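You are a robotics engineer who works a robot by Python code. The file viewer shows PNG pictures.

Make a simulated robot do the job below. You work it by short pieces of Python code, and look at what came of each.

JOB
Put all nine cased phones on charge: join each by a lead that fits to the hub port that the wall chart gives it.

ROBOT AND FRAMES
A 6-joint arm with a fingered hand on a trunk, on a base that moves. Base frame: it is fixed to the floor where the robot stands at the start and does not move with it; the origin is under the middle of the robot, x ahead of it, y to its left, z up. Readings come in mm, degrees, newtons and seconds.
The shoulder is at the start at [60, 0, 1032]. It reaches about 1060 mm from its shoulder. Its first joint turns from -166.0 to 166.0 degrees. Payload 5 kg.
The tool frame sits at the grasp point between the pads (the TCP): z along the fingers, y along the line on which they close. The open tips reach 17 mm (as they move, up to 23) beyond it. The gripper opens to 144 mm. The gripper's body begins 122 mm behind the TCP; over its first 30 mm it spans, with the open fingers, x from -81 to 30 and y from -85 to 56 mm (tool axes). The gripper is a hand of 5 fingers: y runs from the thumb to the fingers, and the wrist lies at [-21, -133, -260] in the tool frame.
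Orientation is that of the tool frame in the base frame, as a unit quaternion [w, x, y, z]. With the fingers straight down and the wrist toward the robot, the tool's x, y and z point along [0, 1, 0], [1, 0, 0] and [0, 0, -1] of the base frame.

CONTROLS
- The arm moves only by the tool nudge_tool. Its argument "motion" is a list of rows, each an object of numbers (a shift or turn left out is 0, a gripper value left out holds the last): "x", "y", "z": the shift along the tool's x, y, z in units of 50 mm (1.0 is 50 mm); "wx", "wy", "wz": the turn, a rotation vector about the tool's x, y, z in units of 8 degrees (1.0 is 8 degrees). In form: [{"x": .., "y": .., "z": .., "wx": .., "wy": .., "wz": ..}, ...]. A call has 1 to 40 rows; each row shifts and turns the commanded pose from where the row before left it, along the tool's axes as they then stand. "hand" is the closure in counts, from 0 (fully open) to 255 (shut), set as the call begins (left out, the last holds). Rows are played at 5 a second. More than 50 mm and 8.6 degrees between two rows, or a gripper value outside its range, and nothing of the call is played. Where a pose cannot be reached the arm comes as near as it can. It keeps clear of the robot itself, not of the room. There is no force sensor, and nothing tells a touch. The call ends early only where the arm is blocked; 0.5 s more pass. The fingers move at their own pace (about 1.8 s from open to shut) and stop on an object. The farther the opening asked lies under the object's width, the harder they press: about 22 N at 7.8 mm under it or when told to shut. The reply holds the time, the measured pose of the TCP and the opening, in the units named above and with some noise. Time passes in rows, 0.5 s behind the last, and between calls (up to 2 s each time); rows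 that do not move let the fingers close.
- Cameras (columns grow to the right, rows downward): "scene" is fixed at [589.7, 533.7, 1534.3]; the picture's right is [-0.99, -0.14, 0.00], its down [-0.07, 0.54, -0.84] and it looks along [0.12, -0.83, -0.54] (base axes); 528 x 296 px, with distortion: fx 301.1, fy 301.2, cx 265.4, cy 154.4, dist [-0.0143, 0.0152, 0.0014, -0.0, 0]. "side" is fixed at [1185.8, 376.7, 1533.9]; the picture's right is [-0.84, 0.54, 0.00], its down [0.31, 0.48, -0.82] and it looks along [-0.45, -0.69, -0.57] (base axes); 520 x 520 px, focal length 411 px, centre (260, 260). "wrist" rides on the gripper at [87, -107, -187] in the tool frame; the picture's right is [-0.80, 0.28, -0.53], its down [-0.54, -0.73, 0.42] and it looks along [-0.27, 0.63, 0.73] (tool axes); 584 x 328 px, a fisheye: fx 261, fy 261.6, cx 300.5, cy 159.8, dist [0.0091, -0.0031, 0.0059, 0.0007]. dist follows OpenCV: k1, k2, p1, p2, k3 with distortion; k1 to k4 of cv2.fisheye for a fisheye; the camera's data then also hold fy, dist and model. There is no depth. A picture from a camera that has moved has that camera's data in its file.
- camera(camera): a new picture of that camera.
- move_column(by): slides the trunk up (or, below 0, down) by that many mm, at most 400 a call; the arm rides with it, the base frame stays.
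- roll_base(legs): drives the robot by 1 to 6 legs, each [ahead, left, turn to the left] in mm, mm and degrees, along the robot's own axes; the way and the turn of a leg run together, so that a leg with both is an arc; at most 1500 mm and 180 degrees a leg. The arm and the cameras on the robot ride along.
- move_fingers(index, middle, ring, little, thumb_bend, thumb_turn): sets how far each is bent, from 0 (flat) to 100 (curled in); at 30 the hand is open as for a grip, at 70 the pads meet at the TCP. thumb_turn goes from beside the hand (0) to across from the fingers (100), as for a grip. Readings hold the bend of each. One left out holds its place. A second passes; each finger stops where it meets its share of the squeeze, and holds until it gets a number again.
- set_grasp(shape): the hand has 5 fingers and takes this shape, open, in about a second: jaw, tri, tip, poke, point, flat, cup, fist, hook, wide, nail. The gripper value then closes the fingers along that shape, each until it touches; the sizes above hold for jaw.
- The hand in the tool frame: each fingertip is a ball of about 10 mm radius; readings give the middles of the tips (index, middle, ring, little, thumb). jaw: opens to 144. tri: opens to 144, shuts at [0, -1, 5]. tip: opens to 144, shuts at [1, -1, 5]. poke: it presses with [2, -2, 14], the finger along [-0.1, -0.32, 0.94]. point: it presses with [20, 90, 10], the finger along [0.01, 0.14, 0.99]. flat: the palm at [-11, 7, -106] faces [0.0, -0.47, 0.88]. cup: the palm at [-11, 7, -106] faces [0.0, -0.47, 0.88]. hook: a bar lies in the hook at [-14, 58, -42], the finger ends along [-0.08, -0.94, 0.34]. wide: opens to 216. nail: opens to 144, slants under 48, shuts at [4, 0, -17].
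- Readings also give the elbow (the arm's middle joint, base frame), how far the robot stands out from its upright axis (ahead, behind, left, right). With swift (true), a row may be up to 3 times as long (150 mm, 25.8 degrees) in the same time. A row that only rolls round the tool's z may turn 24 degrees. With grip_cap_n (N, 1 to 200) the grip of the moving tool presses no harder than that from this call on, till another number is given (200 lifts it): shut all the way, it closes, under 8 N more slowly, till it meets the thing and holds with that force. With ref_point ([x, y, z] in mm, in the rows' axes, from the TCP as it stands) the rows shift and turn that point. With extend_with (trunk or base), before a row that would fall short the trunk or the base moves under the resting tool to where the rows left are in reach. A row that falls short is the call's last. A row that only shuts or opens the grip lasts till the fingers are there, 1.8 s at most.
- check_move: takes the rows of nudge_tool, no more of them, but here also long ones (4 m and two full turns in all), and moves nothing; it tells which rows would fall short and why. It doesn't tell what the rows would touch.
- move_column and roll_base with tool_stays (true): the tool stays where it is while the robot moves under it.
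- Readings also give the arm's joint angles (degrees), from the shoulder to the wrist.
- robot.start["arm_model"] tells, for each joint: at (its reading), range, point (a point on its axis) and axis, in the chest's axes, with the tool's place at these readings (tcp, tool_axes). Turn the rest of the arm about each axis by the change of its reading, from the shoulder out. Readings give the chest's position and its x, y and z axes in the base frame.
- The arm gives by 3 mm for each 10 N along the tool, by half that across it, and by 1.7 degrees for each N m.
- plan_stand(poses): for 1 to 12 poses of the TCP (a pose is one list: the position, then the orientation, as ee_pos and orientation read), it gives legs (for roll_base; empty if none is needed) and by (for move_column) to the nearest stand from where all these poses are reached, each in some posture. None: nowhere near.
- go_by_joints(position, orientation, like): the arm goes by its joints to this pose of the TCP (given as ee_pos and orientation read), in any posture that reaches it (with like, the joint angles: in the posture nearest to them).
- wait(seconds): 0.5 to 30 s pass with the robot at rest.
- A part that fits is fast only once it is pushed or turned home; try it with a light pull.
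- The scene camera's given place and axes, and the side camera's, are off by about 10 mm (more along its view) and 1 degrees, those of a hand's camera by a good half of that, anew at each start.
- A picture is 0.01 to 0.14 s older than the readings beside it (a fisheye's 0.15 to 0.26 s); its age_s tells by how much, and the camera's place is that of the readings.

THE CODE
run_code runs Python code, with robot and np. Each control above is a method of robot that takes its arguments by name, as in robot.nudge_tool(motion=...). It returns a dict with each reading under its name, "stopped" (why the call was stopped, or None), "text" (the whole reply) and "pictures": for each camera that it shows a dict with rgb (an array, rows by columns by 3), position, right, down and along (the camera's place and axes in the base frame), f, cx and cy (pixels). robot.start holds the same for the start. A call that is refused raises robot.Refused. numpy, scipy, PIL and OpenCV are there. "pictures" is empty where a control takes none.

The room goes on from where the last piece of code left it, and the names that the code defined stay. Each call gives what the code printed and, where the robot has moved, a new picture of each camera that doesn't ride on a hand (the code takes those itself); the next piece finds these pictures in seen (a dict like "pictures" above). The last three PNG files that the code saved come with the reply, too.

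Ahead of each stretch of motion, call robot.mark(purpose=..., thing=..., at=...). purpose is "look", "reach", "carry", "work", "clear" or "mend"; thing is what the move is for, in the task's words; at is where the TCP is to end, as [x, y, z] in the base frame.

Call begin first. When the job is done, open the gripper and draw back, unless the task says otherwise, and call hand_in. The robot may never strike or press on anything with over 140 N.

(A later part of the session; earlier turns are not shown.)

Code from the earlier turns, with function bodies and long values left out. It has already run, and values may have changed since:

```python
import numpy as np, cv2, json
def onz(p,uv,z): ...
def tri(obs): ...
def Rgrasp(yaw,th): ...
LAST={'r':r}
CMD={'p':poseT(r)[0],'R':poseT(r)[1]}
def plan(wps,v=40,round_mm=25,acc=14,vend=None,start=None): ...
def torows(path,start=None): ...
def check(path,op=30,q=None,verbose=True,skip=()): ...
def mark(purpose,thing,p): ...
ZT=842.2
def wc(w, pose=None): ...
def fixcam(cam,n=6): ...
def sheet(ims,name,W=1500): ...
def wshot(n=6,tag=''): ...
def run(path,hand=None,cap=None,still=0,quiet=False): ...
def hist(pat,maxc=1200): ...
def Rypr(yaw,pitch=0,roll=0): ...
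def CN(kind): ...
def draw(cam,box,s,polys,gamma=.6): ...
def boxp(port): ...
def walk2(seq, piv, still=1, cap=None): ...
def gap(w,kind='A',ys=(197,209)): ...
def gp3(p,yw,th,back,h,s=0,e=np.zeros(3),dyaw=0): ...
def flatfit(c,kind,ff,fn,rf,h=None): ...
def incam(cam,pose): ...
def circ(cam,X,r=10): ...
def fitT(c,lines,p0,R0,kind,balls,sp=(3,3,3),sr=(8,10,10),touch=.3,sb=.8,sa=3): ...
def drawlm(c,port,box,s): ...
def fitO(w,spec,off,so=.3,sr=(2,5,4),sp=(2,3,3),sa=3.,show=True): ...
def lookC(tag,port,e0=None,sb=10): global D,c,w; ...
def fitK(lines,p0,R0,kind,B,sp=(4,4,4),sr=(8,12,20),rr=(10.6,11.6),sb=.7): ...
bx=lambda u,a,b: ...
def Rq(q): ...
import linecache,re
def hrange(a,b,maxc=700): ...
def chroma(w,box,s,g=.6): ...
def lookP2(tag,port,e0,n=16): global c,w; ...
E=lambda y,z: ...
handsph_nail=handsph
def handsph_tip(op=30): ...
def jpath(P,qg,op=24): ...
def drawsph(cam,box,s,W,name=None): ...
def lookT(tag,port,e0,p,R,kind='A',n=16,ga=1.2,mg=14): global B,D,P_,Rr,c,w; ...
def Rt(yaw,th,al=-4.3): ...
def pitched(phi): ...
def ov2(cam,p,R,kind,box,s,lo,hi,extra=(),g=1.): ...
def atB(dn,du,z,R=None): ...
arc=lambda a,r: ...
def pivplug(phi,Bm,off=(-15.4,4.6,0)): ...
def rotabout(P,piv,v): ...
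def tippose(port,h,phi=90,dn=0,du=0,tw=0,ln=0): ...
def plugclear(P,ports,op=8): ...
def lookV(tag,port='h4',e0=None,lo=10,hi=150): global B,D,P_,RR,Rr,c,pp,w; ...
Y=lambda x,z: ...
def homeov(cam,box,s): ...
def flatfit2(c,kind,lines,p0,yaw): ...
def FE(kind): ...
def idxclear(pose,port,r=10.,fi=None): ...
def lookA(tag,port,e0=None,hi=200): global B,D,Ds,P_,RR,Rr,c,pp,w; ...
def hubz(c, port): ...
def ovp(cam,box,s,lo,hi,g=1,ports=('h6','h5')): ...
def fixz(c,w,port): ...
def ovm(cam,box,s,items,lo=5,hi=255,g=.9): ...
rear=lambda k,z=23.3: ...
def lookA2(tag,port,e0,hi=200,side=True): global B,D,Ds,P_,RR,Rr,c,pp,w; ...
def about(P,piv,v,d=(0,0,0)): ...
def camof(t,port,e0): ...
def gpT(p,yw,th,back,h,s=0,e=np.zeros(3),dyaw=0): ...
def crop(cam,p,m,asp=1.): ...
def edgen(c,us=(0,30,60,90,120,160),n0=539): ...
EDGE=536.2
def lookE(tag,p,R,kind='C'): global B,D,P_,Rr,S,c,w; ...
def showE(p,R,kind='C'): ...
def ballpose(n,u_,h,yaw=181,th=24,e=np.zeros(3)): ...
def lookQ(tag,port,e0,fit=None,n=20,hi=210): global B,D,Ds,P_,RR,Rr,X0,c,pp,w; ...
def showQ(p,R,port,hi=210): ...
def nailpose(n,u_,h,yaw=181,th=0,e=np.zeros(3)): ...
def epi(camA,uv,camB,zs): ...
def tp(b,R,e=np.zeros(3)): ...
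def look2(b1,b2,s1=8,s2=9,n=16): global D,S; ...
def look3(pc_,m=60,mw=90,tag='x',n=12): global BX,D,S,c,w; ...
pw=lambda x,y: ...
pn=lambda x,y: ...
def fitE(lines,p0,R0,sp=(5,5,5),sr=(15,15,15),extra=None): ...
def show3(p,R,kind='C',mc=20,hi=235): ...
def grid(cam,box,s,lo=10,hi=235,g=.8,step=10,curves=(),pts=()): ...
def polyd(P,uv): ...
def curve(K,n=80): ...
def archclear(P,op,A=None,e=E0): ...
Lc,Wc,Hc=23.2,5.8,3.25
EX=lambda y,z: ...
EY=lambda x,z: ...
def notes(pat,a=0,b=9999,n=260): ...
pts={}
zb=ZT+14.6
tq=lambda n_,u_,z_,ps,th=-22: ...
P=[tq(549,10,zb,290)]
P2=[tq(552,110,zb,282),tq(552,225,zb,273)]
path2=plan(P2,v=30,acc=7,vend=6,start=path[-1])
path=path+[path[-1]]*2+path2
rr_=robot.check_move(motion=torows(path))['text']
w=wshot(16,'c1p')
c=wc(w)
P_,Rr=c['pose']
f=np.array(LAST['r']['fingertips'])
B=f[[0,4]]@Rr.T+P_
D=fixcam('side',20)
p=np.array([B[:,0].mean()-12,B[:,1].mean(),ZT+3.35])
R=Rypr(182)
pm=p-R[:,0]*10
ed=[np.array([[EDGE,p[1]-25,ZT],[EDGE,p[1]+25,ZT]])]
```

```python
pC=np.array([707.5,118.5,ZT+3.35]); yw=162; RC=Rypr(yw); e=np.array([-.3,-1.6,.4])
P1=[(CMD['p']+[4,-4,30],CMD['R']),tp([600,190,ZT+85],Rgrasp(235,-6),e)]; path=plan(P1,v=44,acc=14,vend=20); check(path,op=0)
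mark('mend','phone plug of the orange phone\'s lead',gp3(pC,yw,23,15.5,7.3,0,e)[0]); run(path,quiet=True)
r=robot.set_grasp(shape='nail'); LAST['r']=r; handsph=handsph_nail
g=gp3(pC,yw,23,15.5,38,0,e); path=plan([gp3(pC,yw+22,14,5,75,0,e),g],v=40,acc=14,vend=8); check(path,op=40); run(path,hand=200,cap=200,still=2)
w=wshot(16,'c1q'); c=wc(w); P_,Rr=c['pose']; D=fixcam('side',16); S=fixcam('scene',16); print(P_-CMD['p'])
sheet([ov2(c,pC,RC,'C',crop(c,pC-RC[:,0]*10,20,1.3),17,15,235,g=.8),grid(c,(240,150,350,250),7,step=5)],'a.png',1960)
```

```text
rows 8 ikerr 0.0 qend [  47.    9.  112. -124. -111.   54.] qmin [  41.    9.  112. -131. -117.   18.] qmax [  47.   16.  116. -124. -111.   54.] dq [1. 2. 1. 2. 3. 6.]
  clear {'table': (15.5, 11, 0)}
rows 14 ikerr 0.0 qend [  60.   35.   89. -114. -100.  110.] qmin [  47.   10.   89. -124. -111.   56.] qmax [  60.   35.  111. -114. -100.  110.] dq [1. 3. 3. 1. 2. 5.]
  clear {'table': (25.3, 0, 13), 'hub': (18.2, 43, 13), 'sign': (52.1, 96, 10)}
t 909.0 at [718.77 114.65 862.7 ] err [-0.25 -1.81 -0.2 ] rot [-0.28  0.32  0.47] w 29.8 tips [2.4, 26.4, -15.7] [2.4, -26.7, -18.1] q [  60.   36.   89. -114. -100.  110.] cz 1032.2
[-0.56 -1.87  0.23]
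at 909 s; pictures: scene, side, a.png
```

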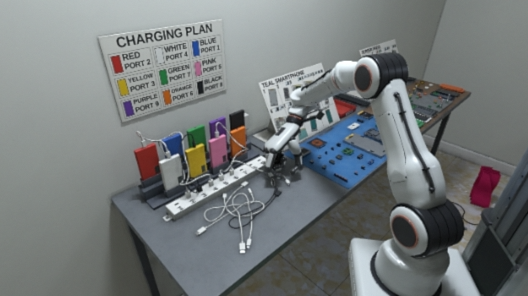

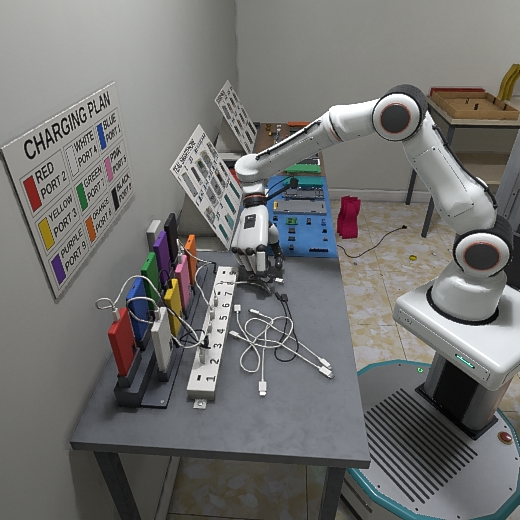

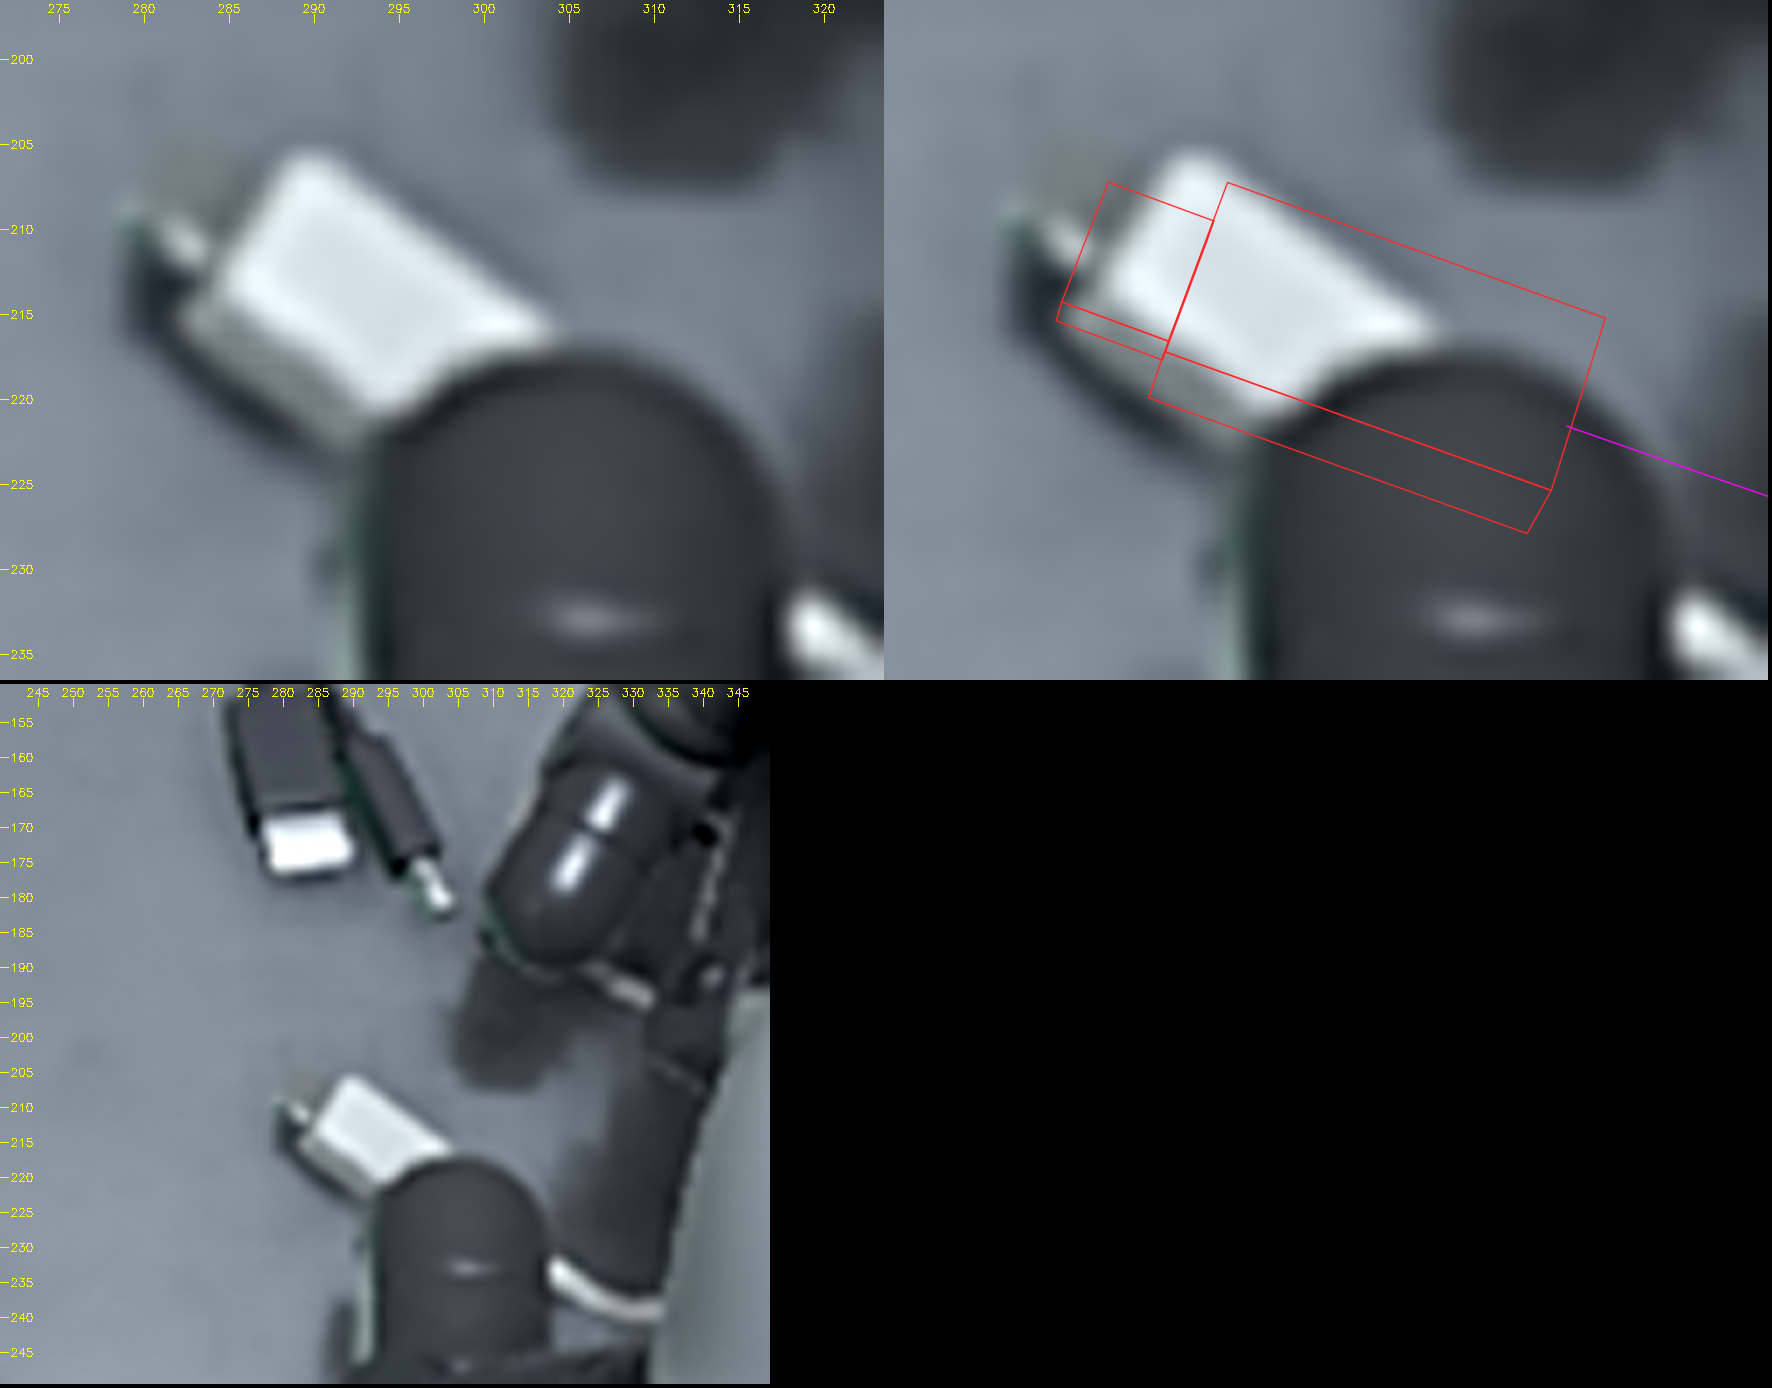

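```python
fe=FE('C'); print(list(fe))
L=[(*EY(-.3,Hc-.3),(288.4,206)),(*EY(-.3,Hc-.3),(284.2,212.8)),(*EX(-Wc+.4,Hc-.4),(292,206.2)),(*EX(-Wc+.4,Hc-.4),(303.5,214.5)),(*EX(Wc-.4,-Hc+.4),(284,217.8)),(*EX(Wc-.4,-Hc+.4),(291.5,223))]
pC,RC=flatfit2(c,'C',L,pC,150); yw=np.degrees(np.arctan2(RC[1,0],RC[0,0]))
WA_,HA_=7.8,3.9
LA4=[((0,-6,2.25),(0,6,2.25),(277.2,168.7)),((0,-6,2.25),(0,6,2.25),(288,167.5)),((9,-6,2.25),(9,6,2.25),(279,176)),((9,-6,2.25),(9,6,2.25),(289,175)),((0,6,2.25),(9,6,2.25),(289.2,171.5)),((0,-6,1.5),(9,-6,1.5),(277.3,172.5)),((0,-7.4,-3.5),(-23,-7.4,-3.5),(271.6,155)),((0,-7.4,-3.5),(-23,-7.4,-3.5),(274.3,168))]
pA4,RA4=flatfit2(c,'A',LA4,[692,172],-80)
for th in (23,19,15): print(th); check([gp3(pC,yw-1,th,14.5,7.3,0,e)],op=24)
sheet([ov2(c,pC,RC,'C',crop(c,pC-RC[:,0]*10,17,1.3),19,15,235,g=.8),ov2(c,pA4,RA4,'A',crop(c,pA4-RA4[:,0]*8,24,1.2),13,5,200,g=.7)],'a.png',1960)
```

```text
['far', 'sh', 'rear', 'tip', 'near', 'mnear', 'ax']
flat [703.6 121.3 148. ] [ 0.3 -0.3 -1.2 -0.3  0.5  0.9]
flat [699.2 169.9 -77.2] [-0.1 -0.3  0.2  0.2 -0.4  0.4  0.1 -0. ]
23
rows 1 ikerr 0.0 qend [  64.   33.   99. -113.  -85.  107.] qmin [  64.   33.   99. -113.  -85.  107.] qmax [  64.   33.   99. -113.  -85.  107.] dq 
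  clear {'table': (-5.4, 0, 0), 'hub': (9.7, 44, 0)}
19
rows 1 ikerr 0.0 qend [  64.   30.  103. -114.  -81.  102.] qmin [  64.   30.  103. -114.  -81.  102.] qmax [  64.   30.  103. -114.  -81.  102.] dq 
  clear {'table': (-5.4, 0, 0), 'hub': (14.4, 44, 0)}
15
rows 1 ikerr 0.0 qend [  63.   27.  106. -115.  -76.   98.] qmin [  63.   27.  106. -115.  -76.   98.] qmax [  63.   27.  106. -115.  -76.   98.] dq 
  clear {'table': (-5.5, 0, 0), 'hub': (16.9, 43, 0)}
at 909 s; pictures: a.png
```

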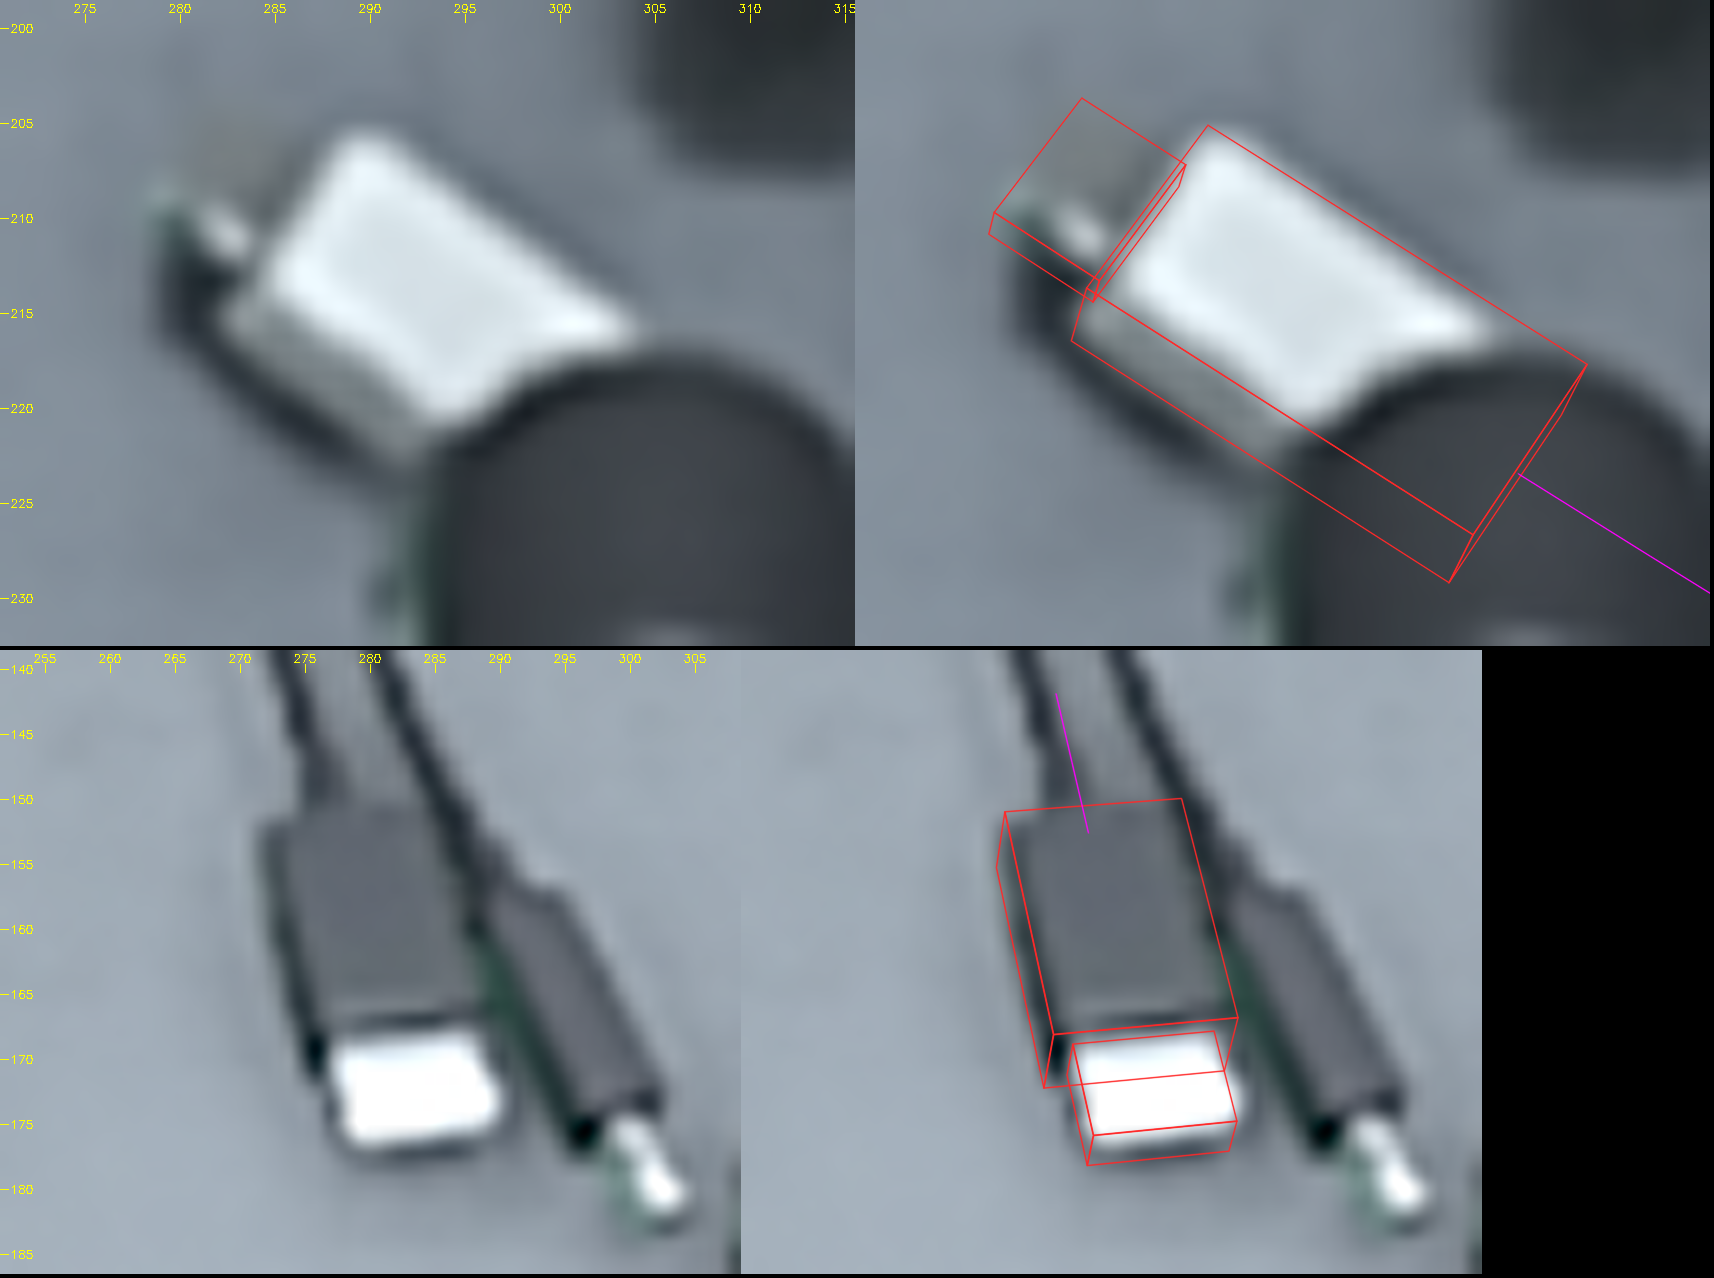

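```python
e=np.array([-.5,-1.8,.3]); g=gp3(pC,yw-1,19,14.5,14,0,e); path=plan([g],v=14,acc=7,vend=5); run(path,hand=204,still=1)
w=wshot(16,'c1s'); c=wc(w); P_,Rr=c['pose']; D=fixcam('side',16); S=fixcam('scene',16); print(P_-CMD['p']); show3(pC,RC,mc=22)
```

```text
t 911.0 at [715.52 114.3  837.7 ] err [ 1.37 -2.22 -1.08] rot [-0.33  0.1   0.23] w 30.0 tips [2.7, 24.9, -16.1] [2.4, -26.1, -17.7] q [  64.   29.  102. -115.  -82.  104.] cz 1032.2
[ 0.94 -2.23  0.05]
at 911 s; pictures: scene, side, a.png
```

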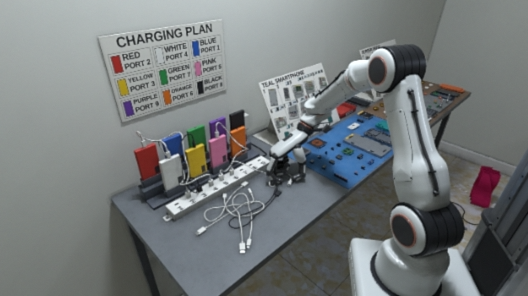

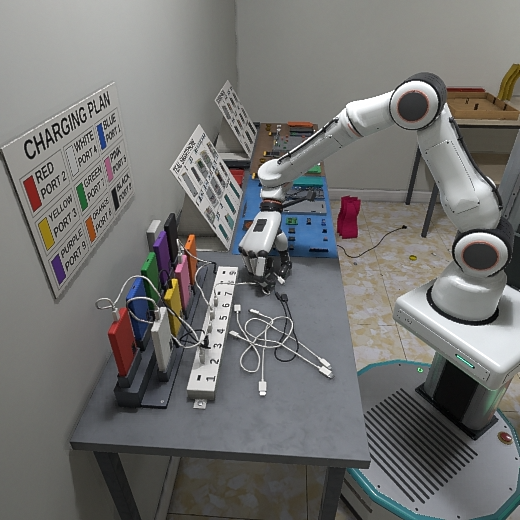

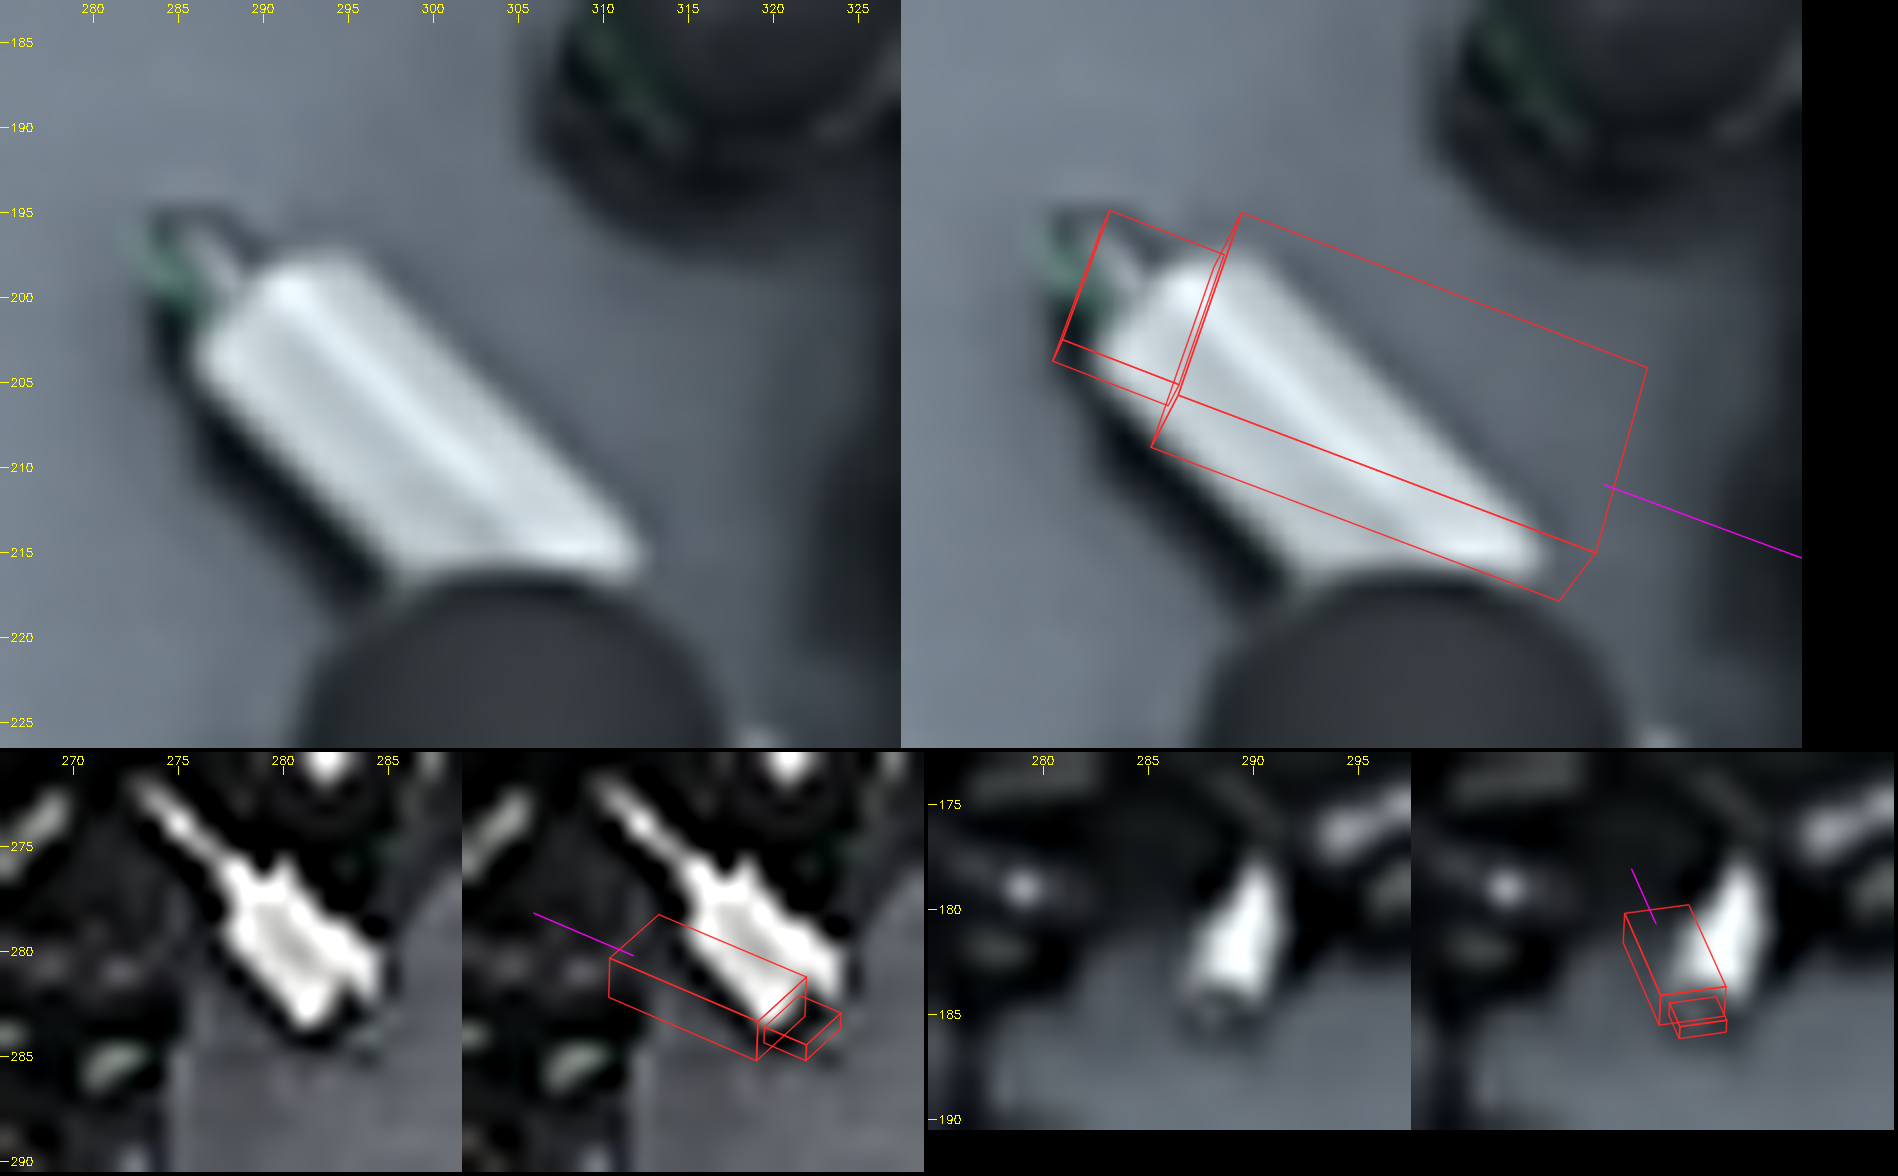

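```python
for nm,a,b,d in [('front',(282.7,282.2),(288.4,183.8),(290.3,201)),('rear',(278.7,277.3),(290,179.3),(306,217.5))]:
    X,res=tri([(D,a),(S,b),(c,d)]); print(nm,(X-[0,0,ZT]).round(1),np.round(res,1).tolist()); pts[nm]=X
dv=pts['front']-pts['rear']; yw=np.degrees(np.arctan2(dv[1],dv[0])); pt=np.degrees(np.arcsin(-dv[2]/np.linalg.norm(dv))); print(yw,pt,np.linalg.norm(dv))
f=np.array(LAST['r']['fingertips']); print((f@Rr.T+P_-[0,0,ZT]).round(1))
p=pts['front']-[0,0,1.5]; ims=[]
for ro in (35,60):
    R=Rypr(yw,pt,ro); pm=p-R[:,0]*10; a=ov2(c,p,R,'C',crop(c,pm,19,1.15),13,15,235,g=.9); b=ov2(D,p,R,'C',crop(D,pm,8,1.),24,20,255); ims+=[a,b]
sheet(ims+[grid(D,(245,250,300,300),8,step=5),grid(S,(262,155,310,200),9,step=5)],'a.png',1960)
```

```text
front [701.3 120.9   7.3] [[-0.1, -0.2], [0.1, 0.2], [0.3, -0.3]]
rear [711.5 101.9  10.2] [[0.4, -0.4], [-0.1, 0.5], [2.0, -0.3]]
118.17584269400426 7.698255325103272 21.699904417708748
[[730.8 133.8  12.6]
 [739.6  91.7  55.7]
 [758.9  75.5  58.9]
 [773.1  63.1  62.7]
 [703.9  90.5  14.3]]
at 911 s; pictures: a.png
```

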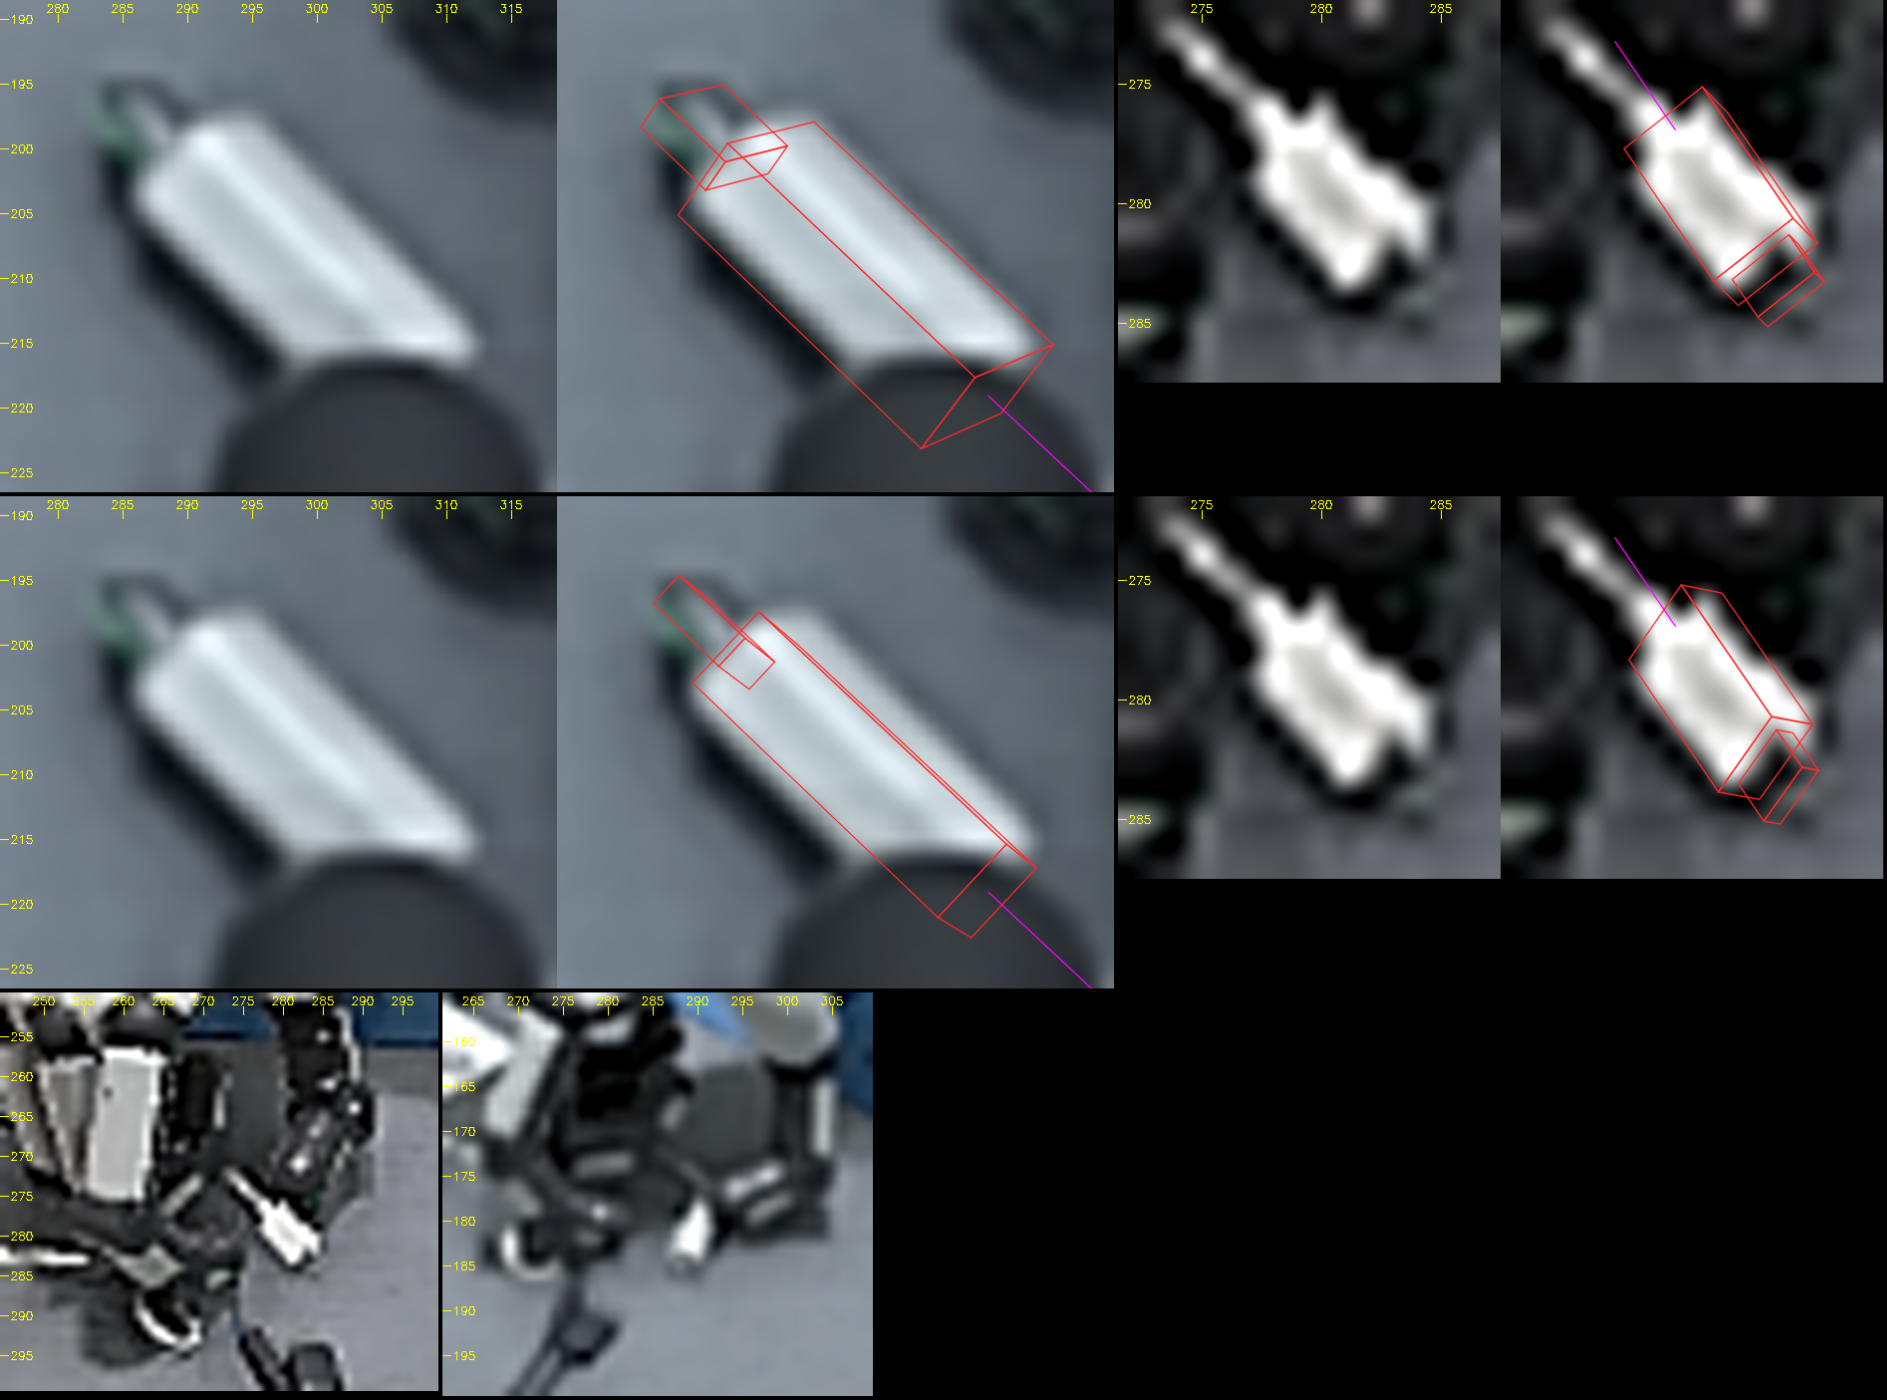

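```python
pC=np.array([701.0,121.3,ZT+5.5]); yw=121; RC=Rypr(yw,5,28); e=np.array([.3,-2.,.2])
g=gp3(pC,yw,19,14.5,12.5,0,e); path=plan([g],v=40,acc=14,vend=10); check(path,op=28); run(path,hand=210,still=1)
w=wshot(16,'c1t'); c=wc(w); P_,Rr=c['pose']; D=fixcam('side',16); S=fixcam('scene',16); f=np.array(LAST['r']['fingertips']); B=f[[0,4]]@Rr.T+P_; print(P_-CMD['p'],(B-[0,0,ZT]).round(1),((B-pC)@Rypr(yw)).round(1)); show3(pC,RC,mc=22)
```

```text
rows 6 ikerr 0.0 qend [  67.   20.  118. -109.  -62.  104.] qmin [  64.   20.  104. -114.  -80.  103.] qmax [  67.   28.  118. -109.  -62.  104.] dq [1. 2. 4. 2. 5. 0.]
  clear {'table': (-0.0, 0, 5), 'hub': (16.9, 43, 0)}
t 912.8 at [708.44 111.04 837.5 ] err [ 1.57 -1.98  0.12] rot [-0.19  0.12  0.23] w 24.6 tips [2.5, 22.8, -16.1] [2.7, -23.7, -17.4] q [  67.   20.  117. -109.  -62.  104.] cz 1032.2
[ 1.4  -1.24  0.39] [[729.3 121.2  11.6]
 [689.6  96.9  13. ]] [[-14.6 -24.2   6.1]
 [-15.1  22.3   7.5]]
at 913 s; pictures: scene, side, a.png
```

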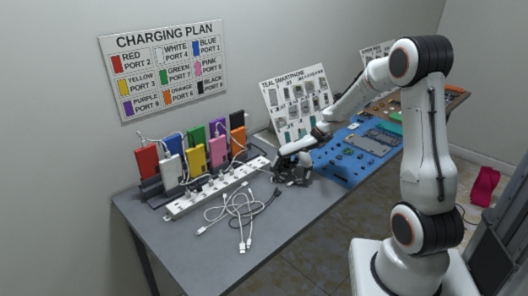

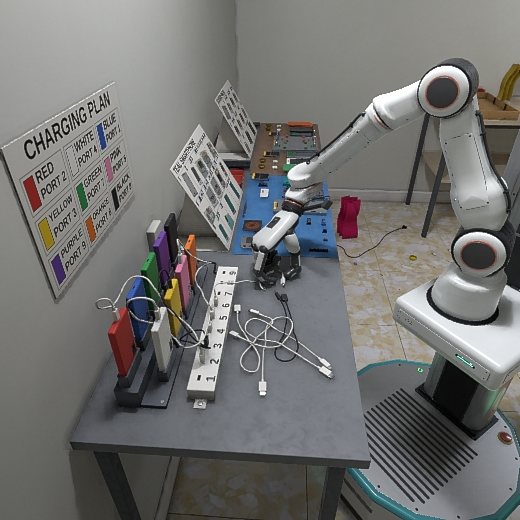

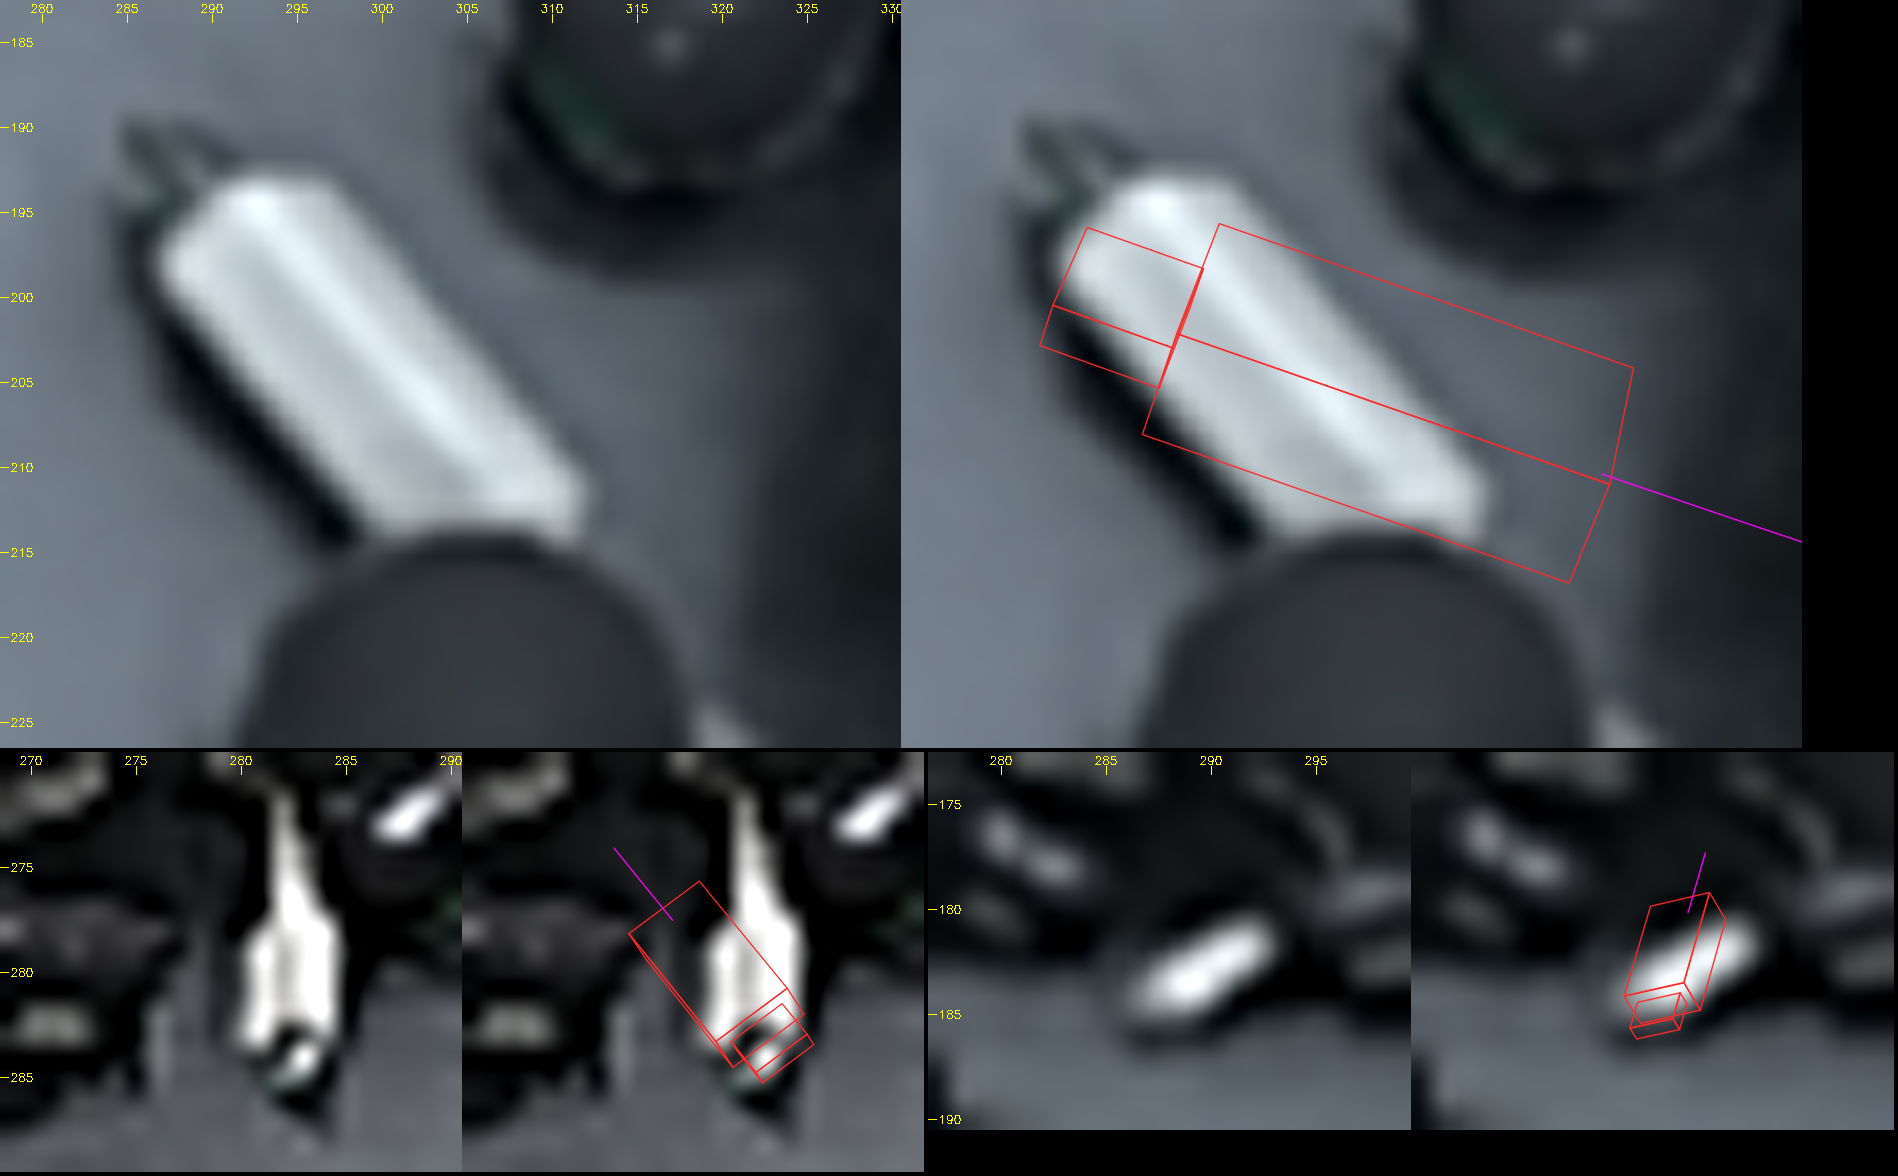

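```python
pN=pC+Rypr(yw)[:,1]*2.5+Rypr(yw)[:,0]*.5
run([gp3(pN,yw,19,14.5,10,0,e),gp3(pN,yw,19,14.5,7.6,0,e)],still=1,quiet=True); run([],hand=255,cap=5,still=4)
w=wshot(8,'c1u'); cu=wc(w)
mark('carry','phone plug of the orange phone\'s lead onto the black plug as a rest',[683,180,ZT+18])
run([(CMD['p']+[0,0,z_],CMD['R']) for z_ in(3,8,15,22)],still=1)
w=wshot(12,'c1v'); c=wc(w); P_,Rr=c['pose']; D=fixcam('side',16); S=fixcam('scene',16); f=np.array(LAST['r']['fingertips']); B=f[[0,4]]@Rr.T+P_
sheet([grid(cu,(270,180,335,235),13,step=5),grid(c,(270,180,335,235),13,step=5),grid(D,(255,255,305,295),16,step=5),grid(S,(265,160,310,195),16,step=5)],'a.png',1960)
```

```text
t 914.9 at [705.5  111.43 832.6 ] err [ 1.02 -0.73  0.12] rot [-0.19  0.12  0.23] w 10.5 tips [5.2, 13.2, -17.4] [3.2, -16.2, -18.9] q [  68.   20.  118. -109.  -62.  103.] cz 1032.2
t 916.6 at [704.84 111.31 854.3 ] err [ 0.37 -0.85 -0.18] rot [-0.19  0.12  0.23] w 5.0 tips [4.9, 11.7, -16.2] [3.0, -13.7, -17.4] q [  68.   18.  117. -110.  -64.  107.] cz 1032.2
at 917 s; pictures: scene, side, a.png
```

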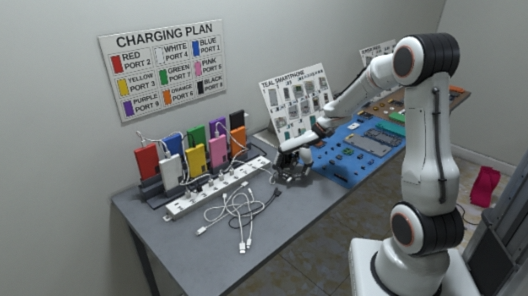

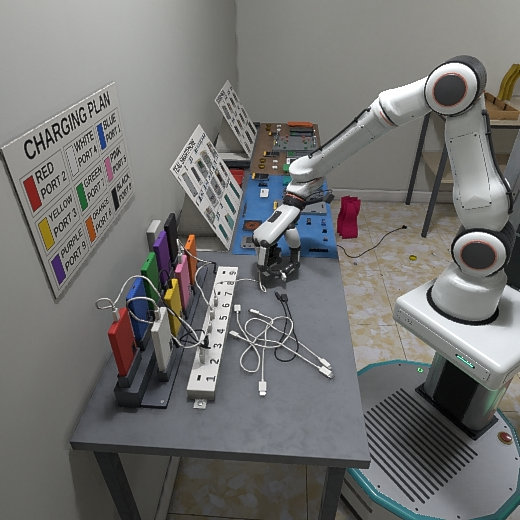

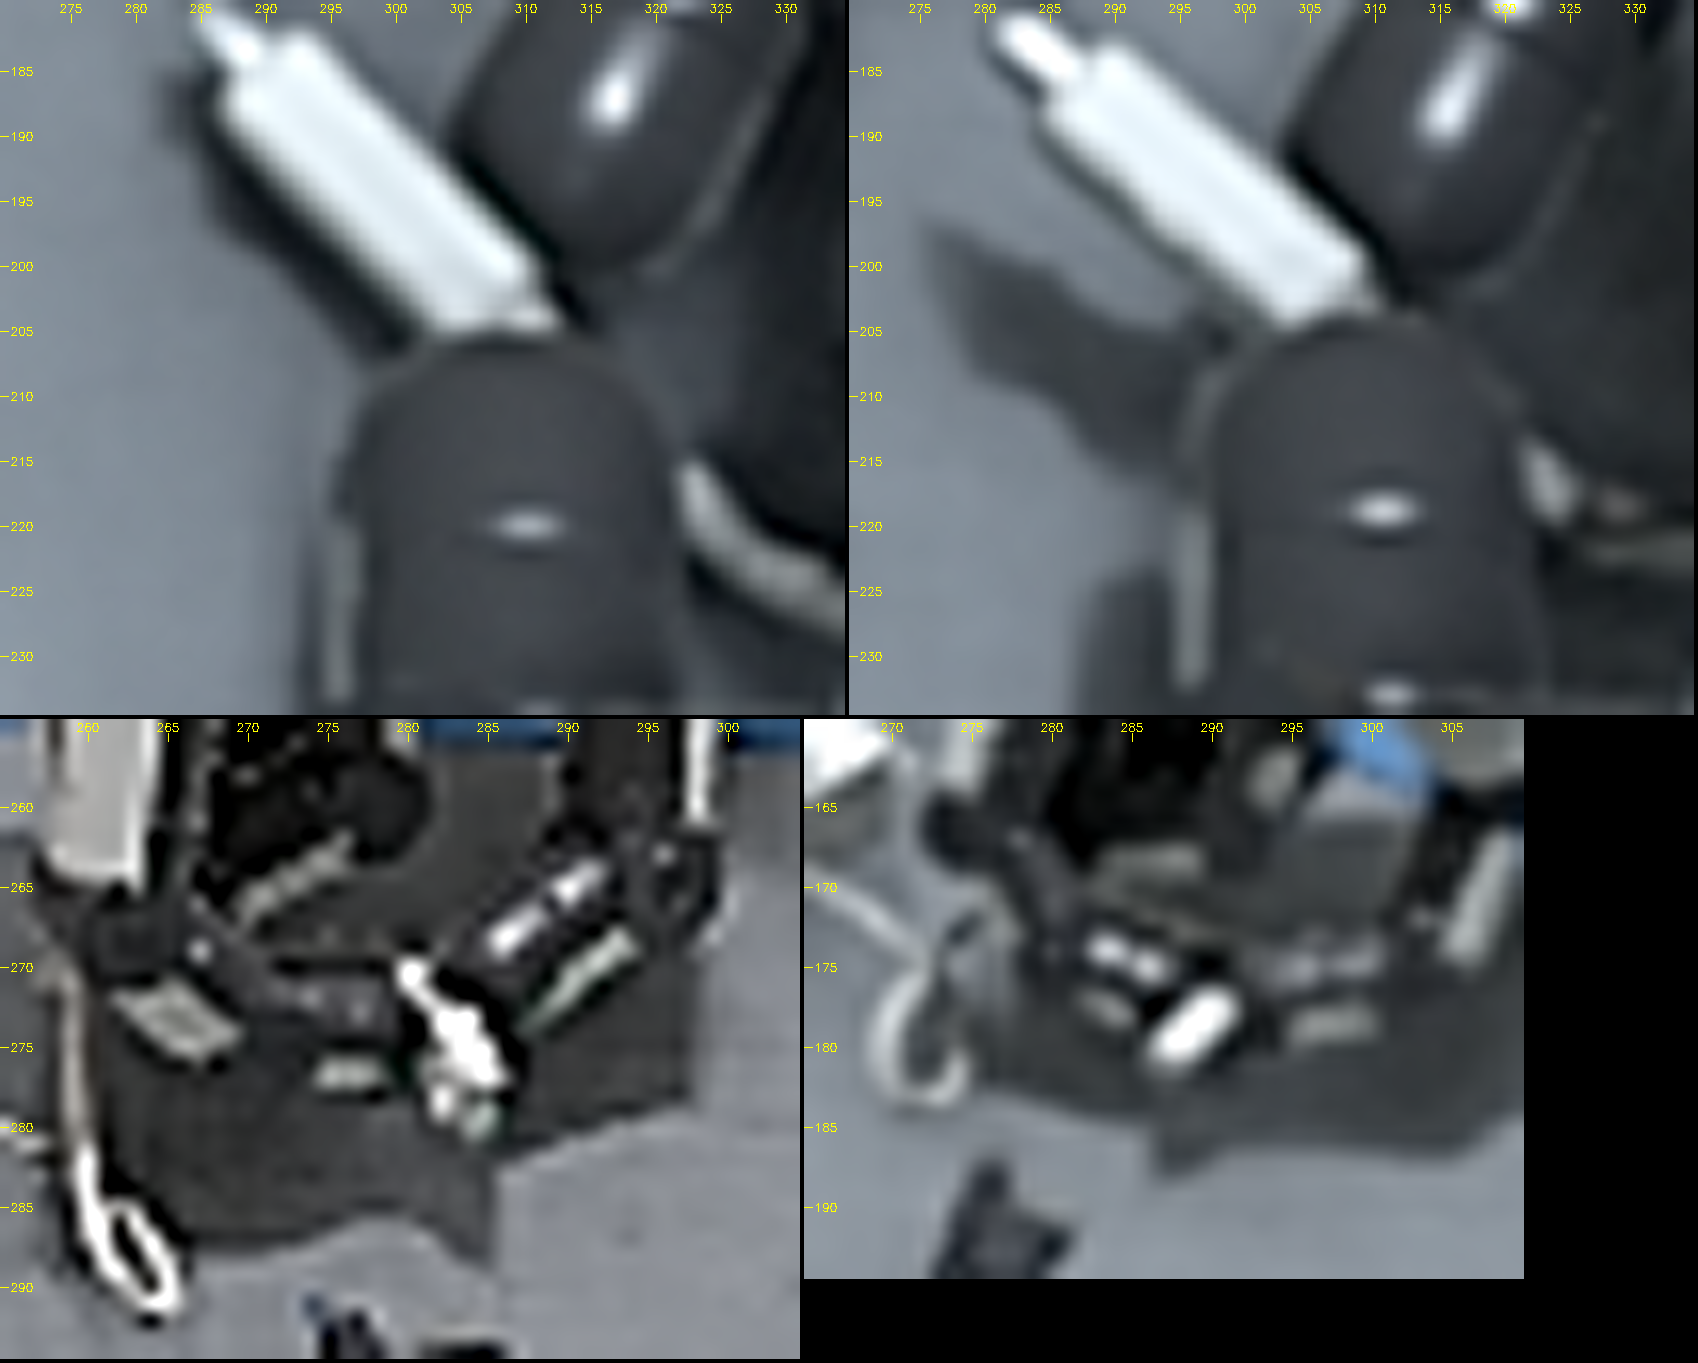

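```python
w=wshot(24,'c1v'); c=wc(w); D=fixcam('side',30); S=fixcam('scene',30)
for nm,a,b,d in [('front',(283.9,277.5),(287.3,180),(287.3,186)),('rear',(282,273),(290.5,177),(305.5,202.5))]:
    X,res=tri([(D,a),(S,b),(c,d)]); print(nm,(X-[0,0,ZT]).round(1),np.round(res,1).tolist()); pts[nm]=X
dv=pts['front']-pts['rear']; yw=np.degrees(np.arctan2(dv[1],dv[0])); pt=np.degrees(np.arcsin(-dv[2]/np.linalg.norm(dv))); print(yw,pt,np.linalg.norm(dv),(B-[0,0,ZT]).round(1))
p=pts['front']-[0,0,2.]; ims=[]
for ro in (60,90):
    R=Rypr(yw,pt,ro); print(((B-p)@R).round(1)); pm=p-R[:,0]*10; a=ov2(c,p,R,'C',crop(c,pm,20,1.1),13,15,255,g=1.); b=ov2(D,p,R,'C',crop(D,pm,8,.8),30,20,255); ims+=[a,b]
sheet(ims,'a.png',1960)
```

```text
front [697.9 133.1  32.8] [[0.2, -0.2], [-0.1, 0.2], [0.9, -0.3]]
rear [702.4 111.7  31.7] [[0.5, -0.2], [-0.2, 0.4], [2.0, -0.6]]
101.79283638426973 -2.922091910167289 21.85231713682123 [[714.8 116.8  29.9]
 [694.2 101.7  30.5]]
[[-19.4  -6.6  11.4]
 [-29.9   6.   -8.1]]
[[-19.4   0.   13.2]
 [-29.9   1.2 -10.1]]
at 917 s; pictures: a.png
```

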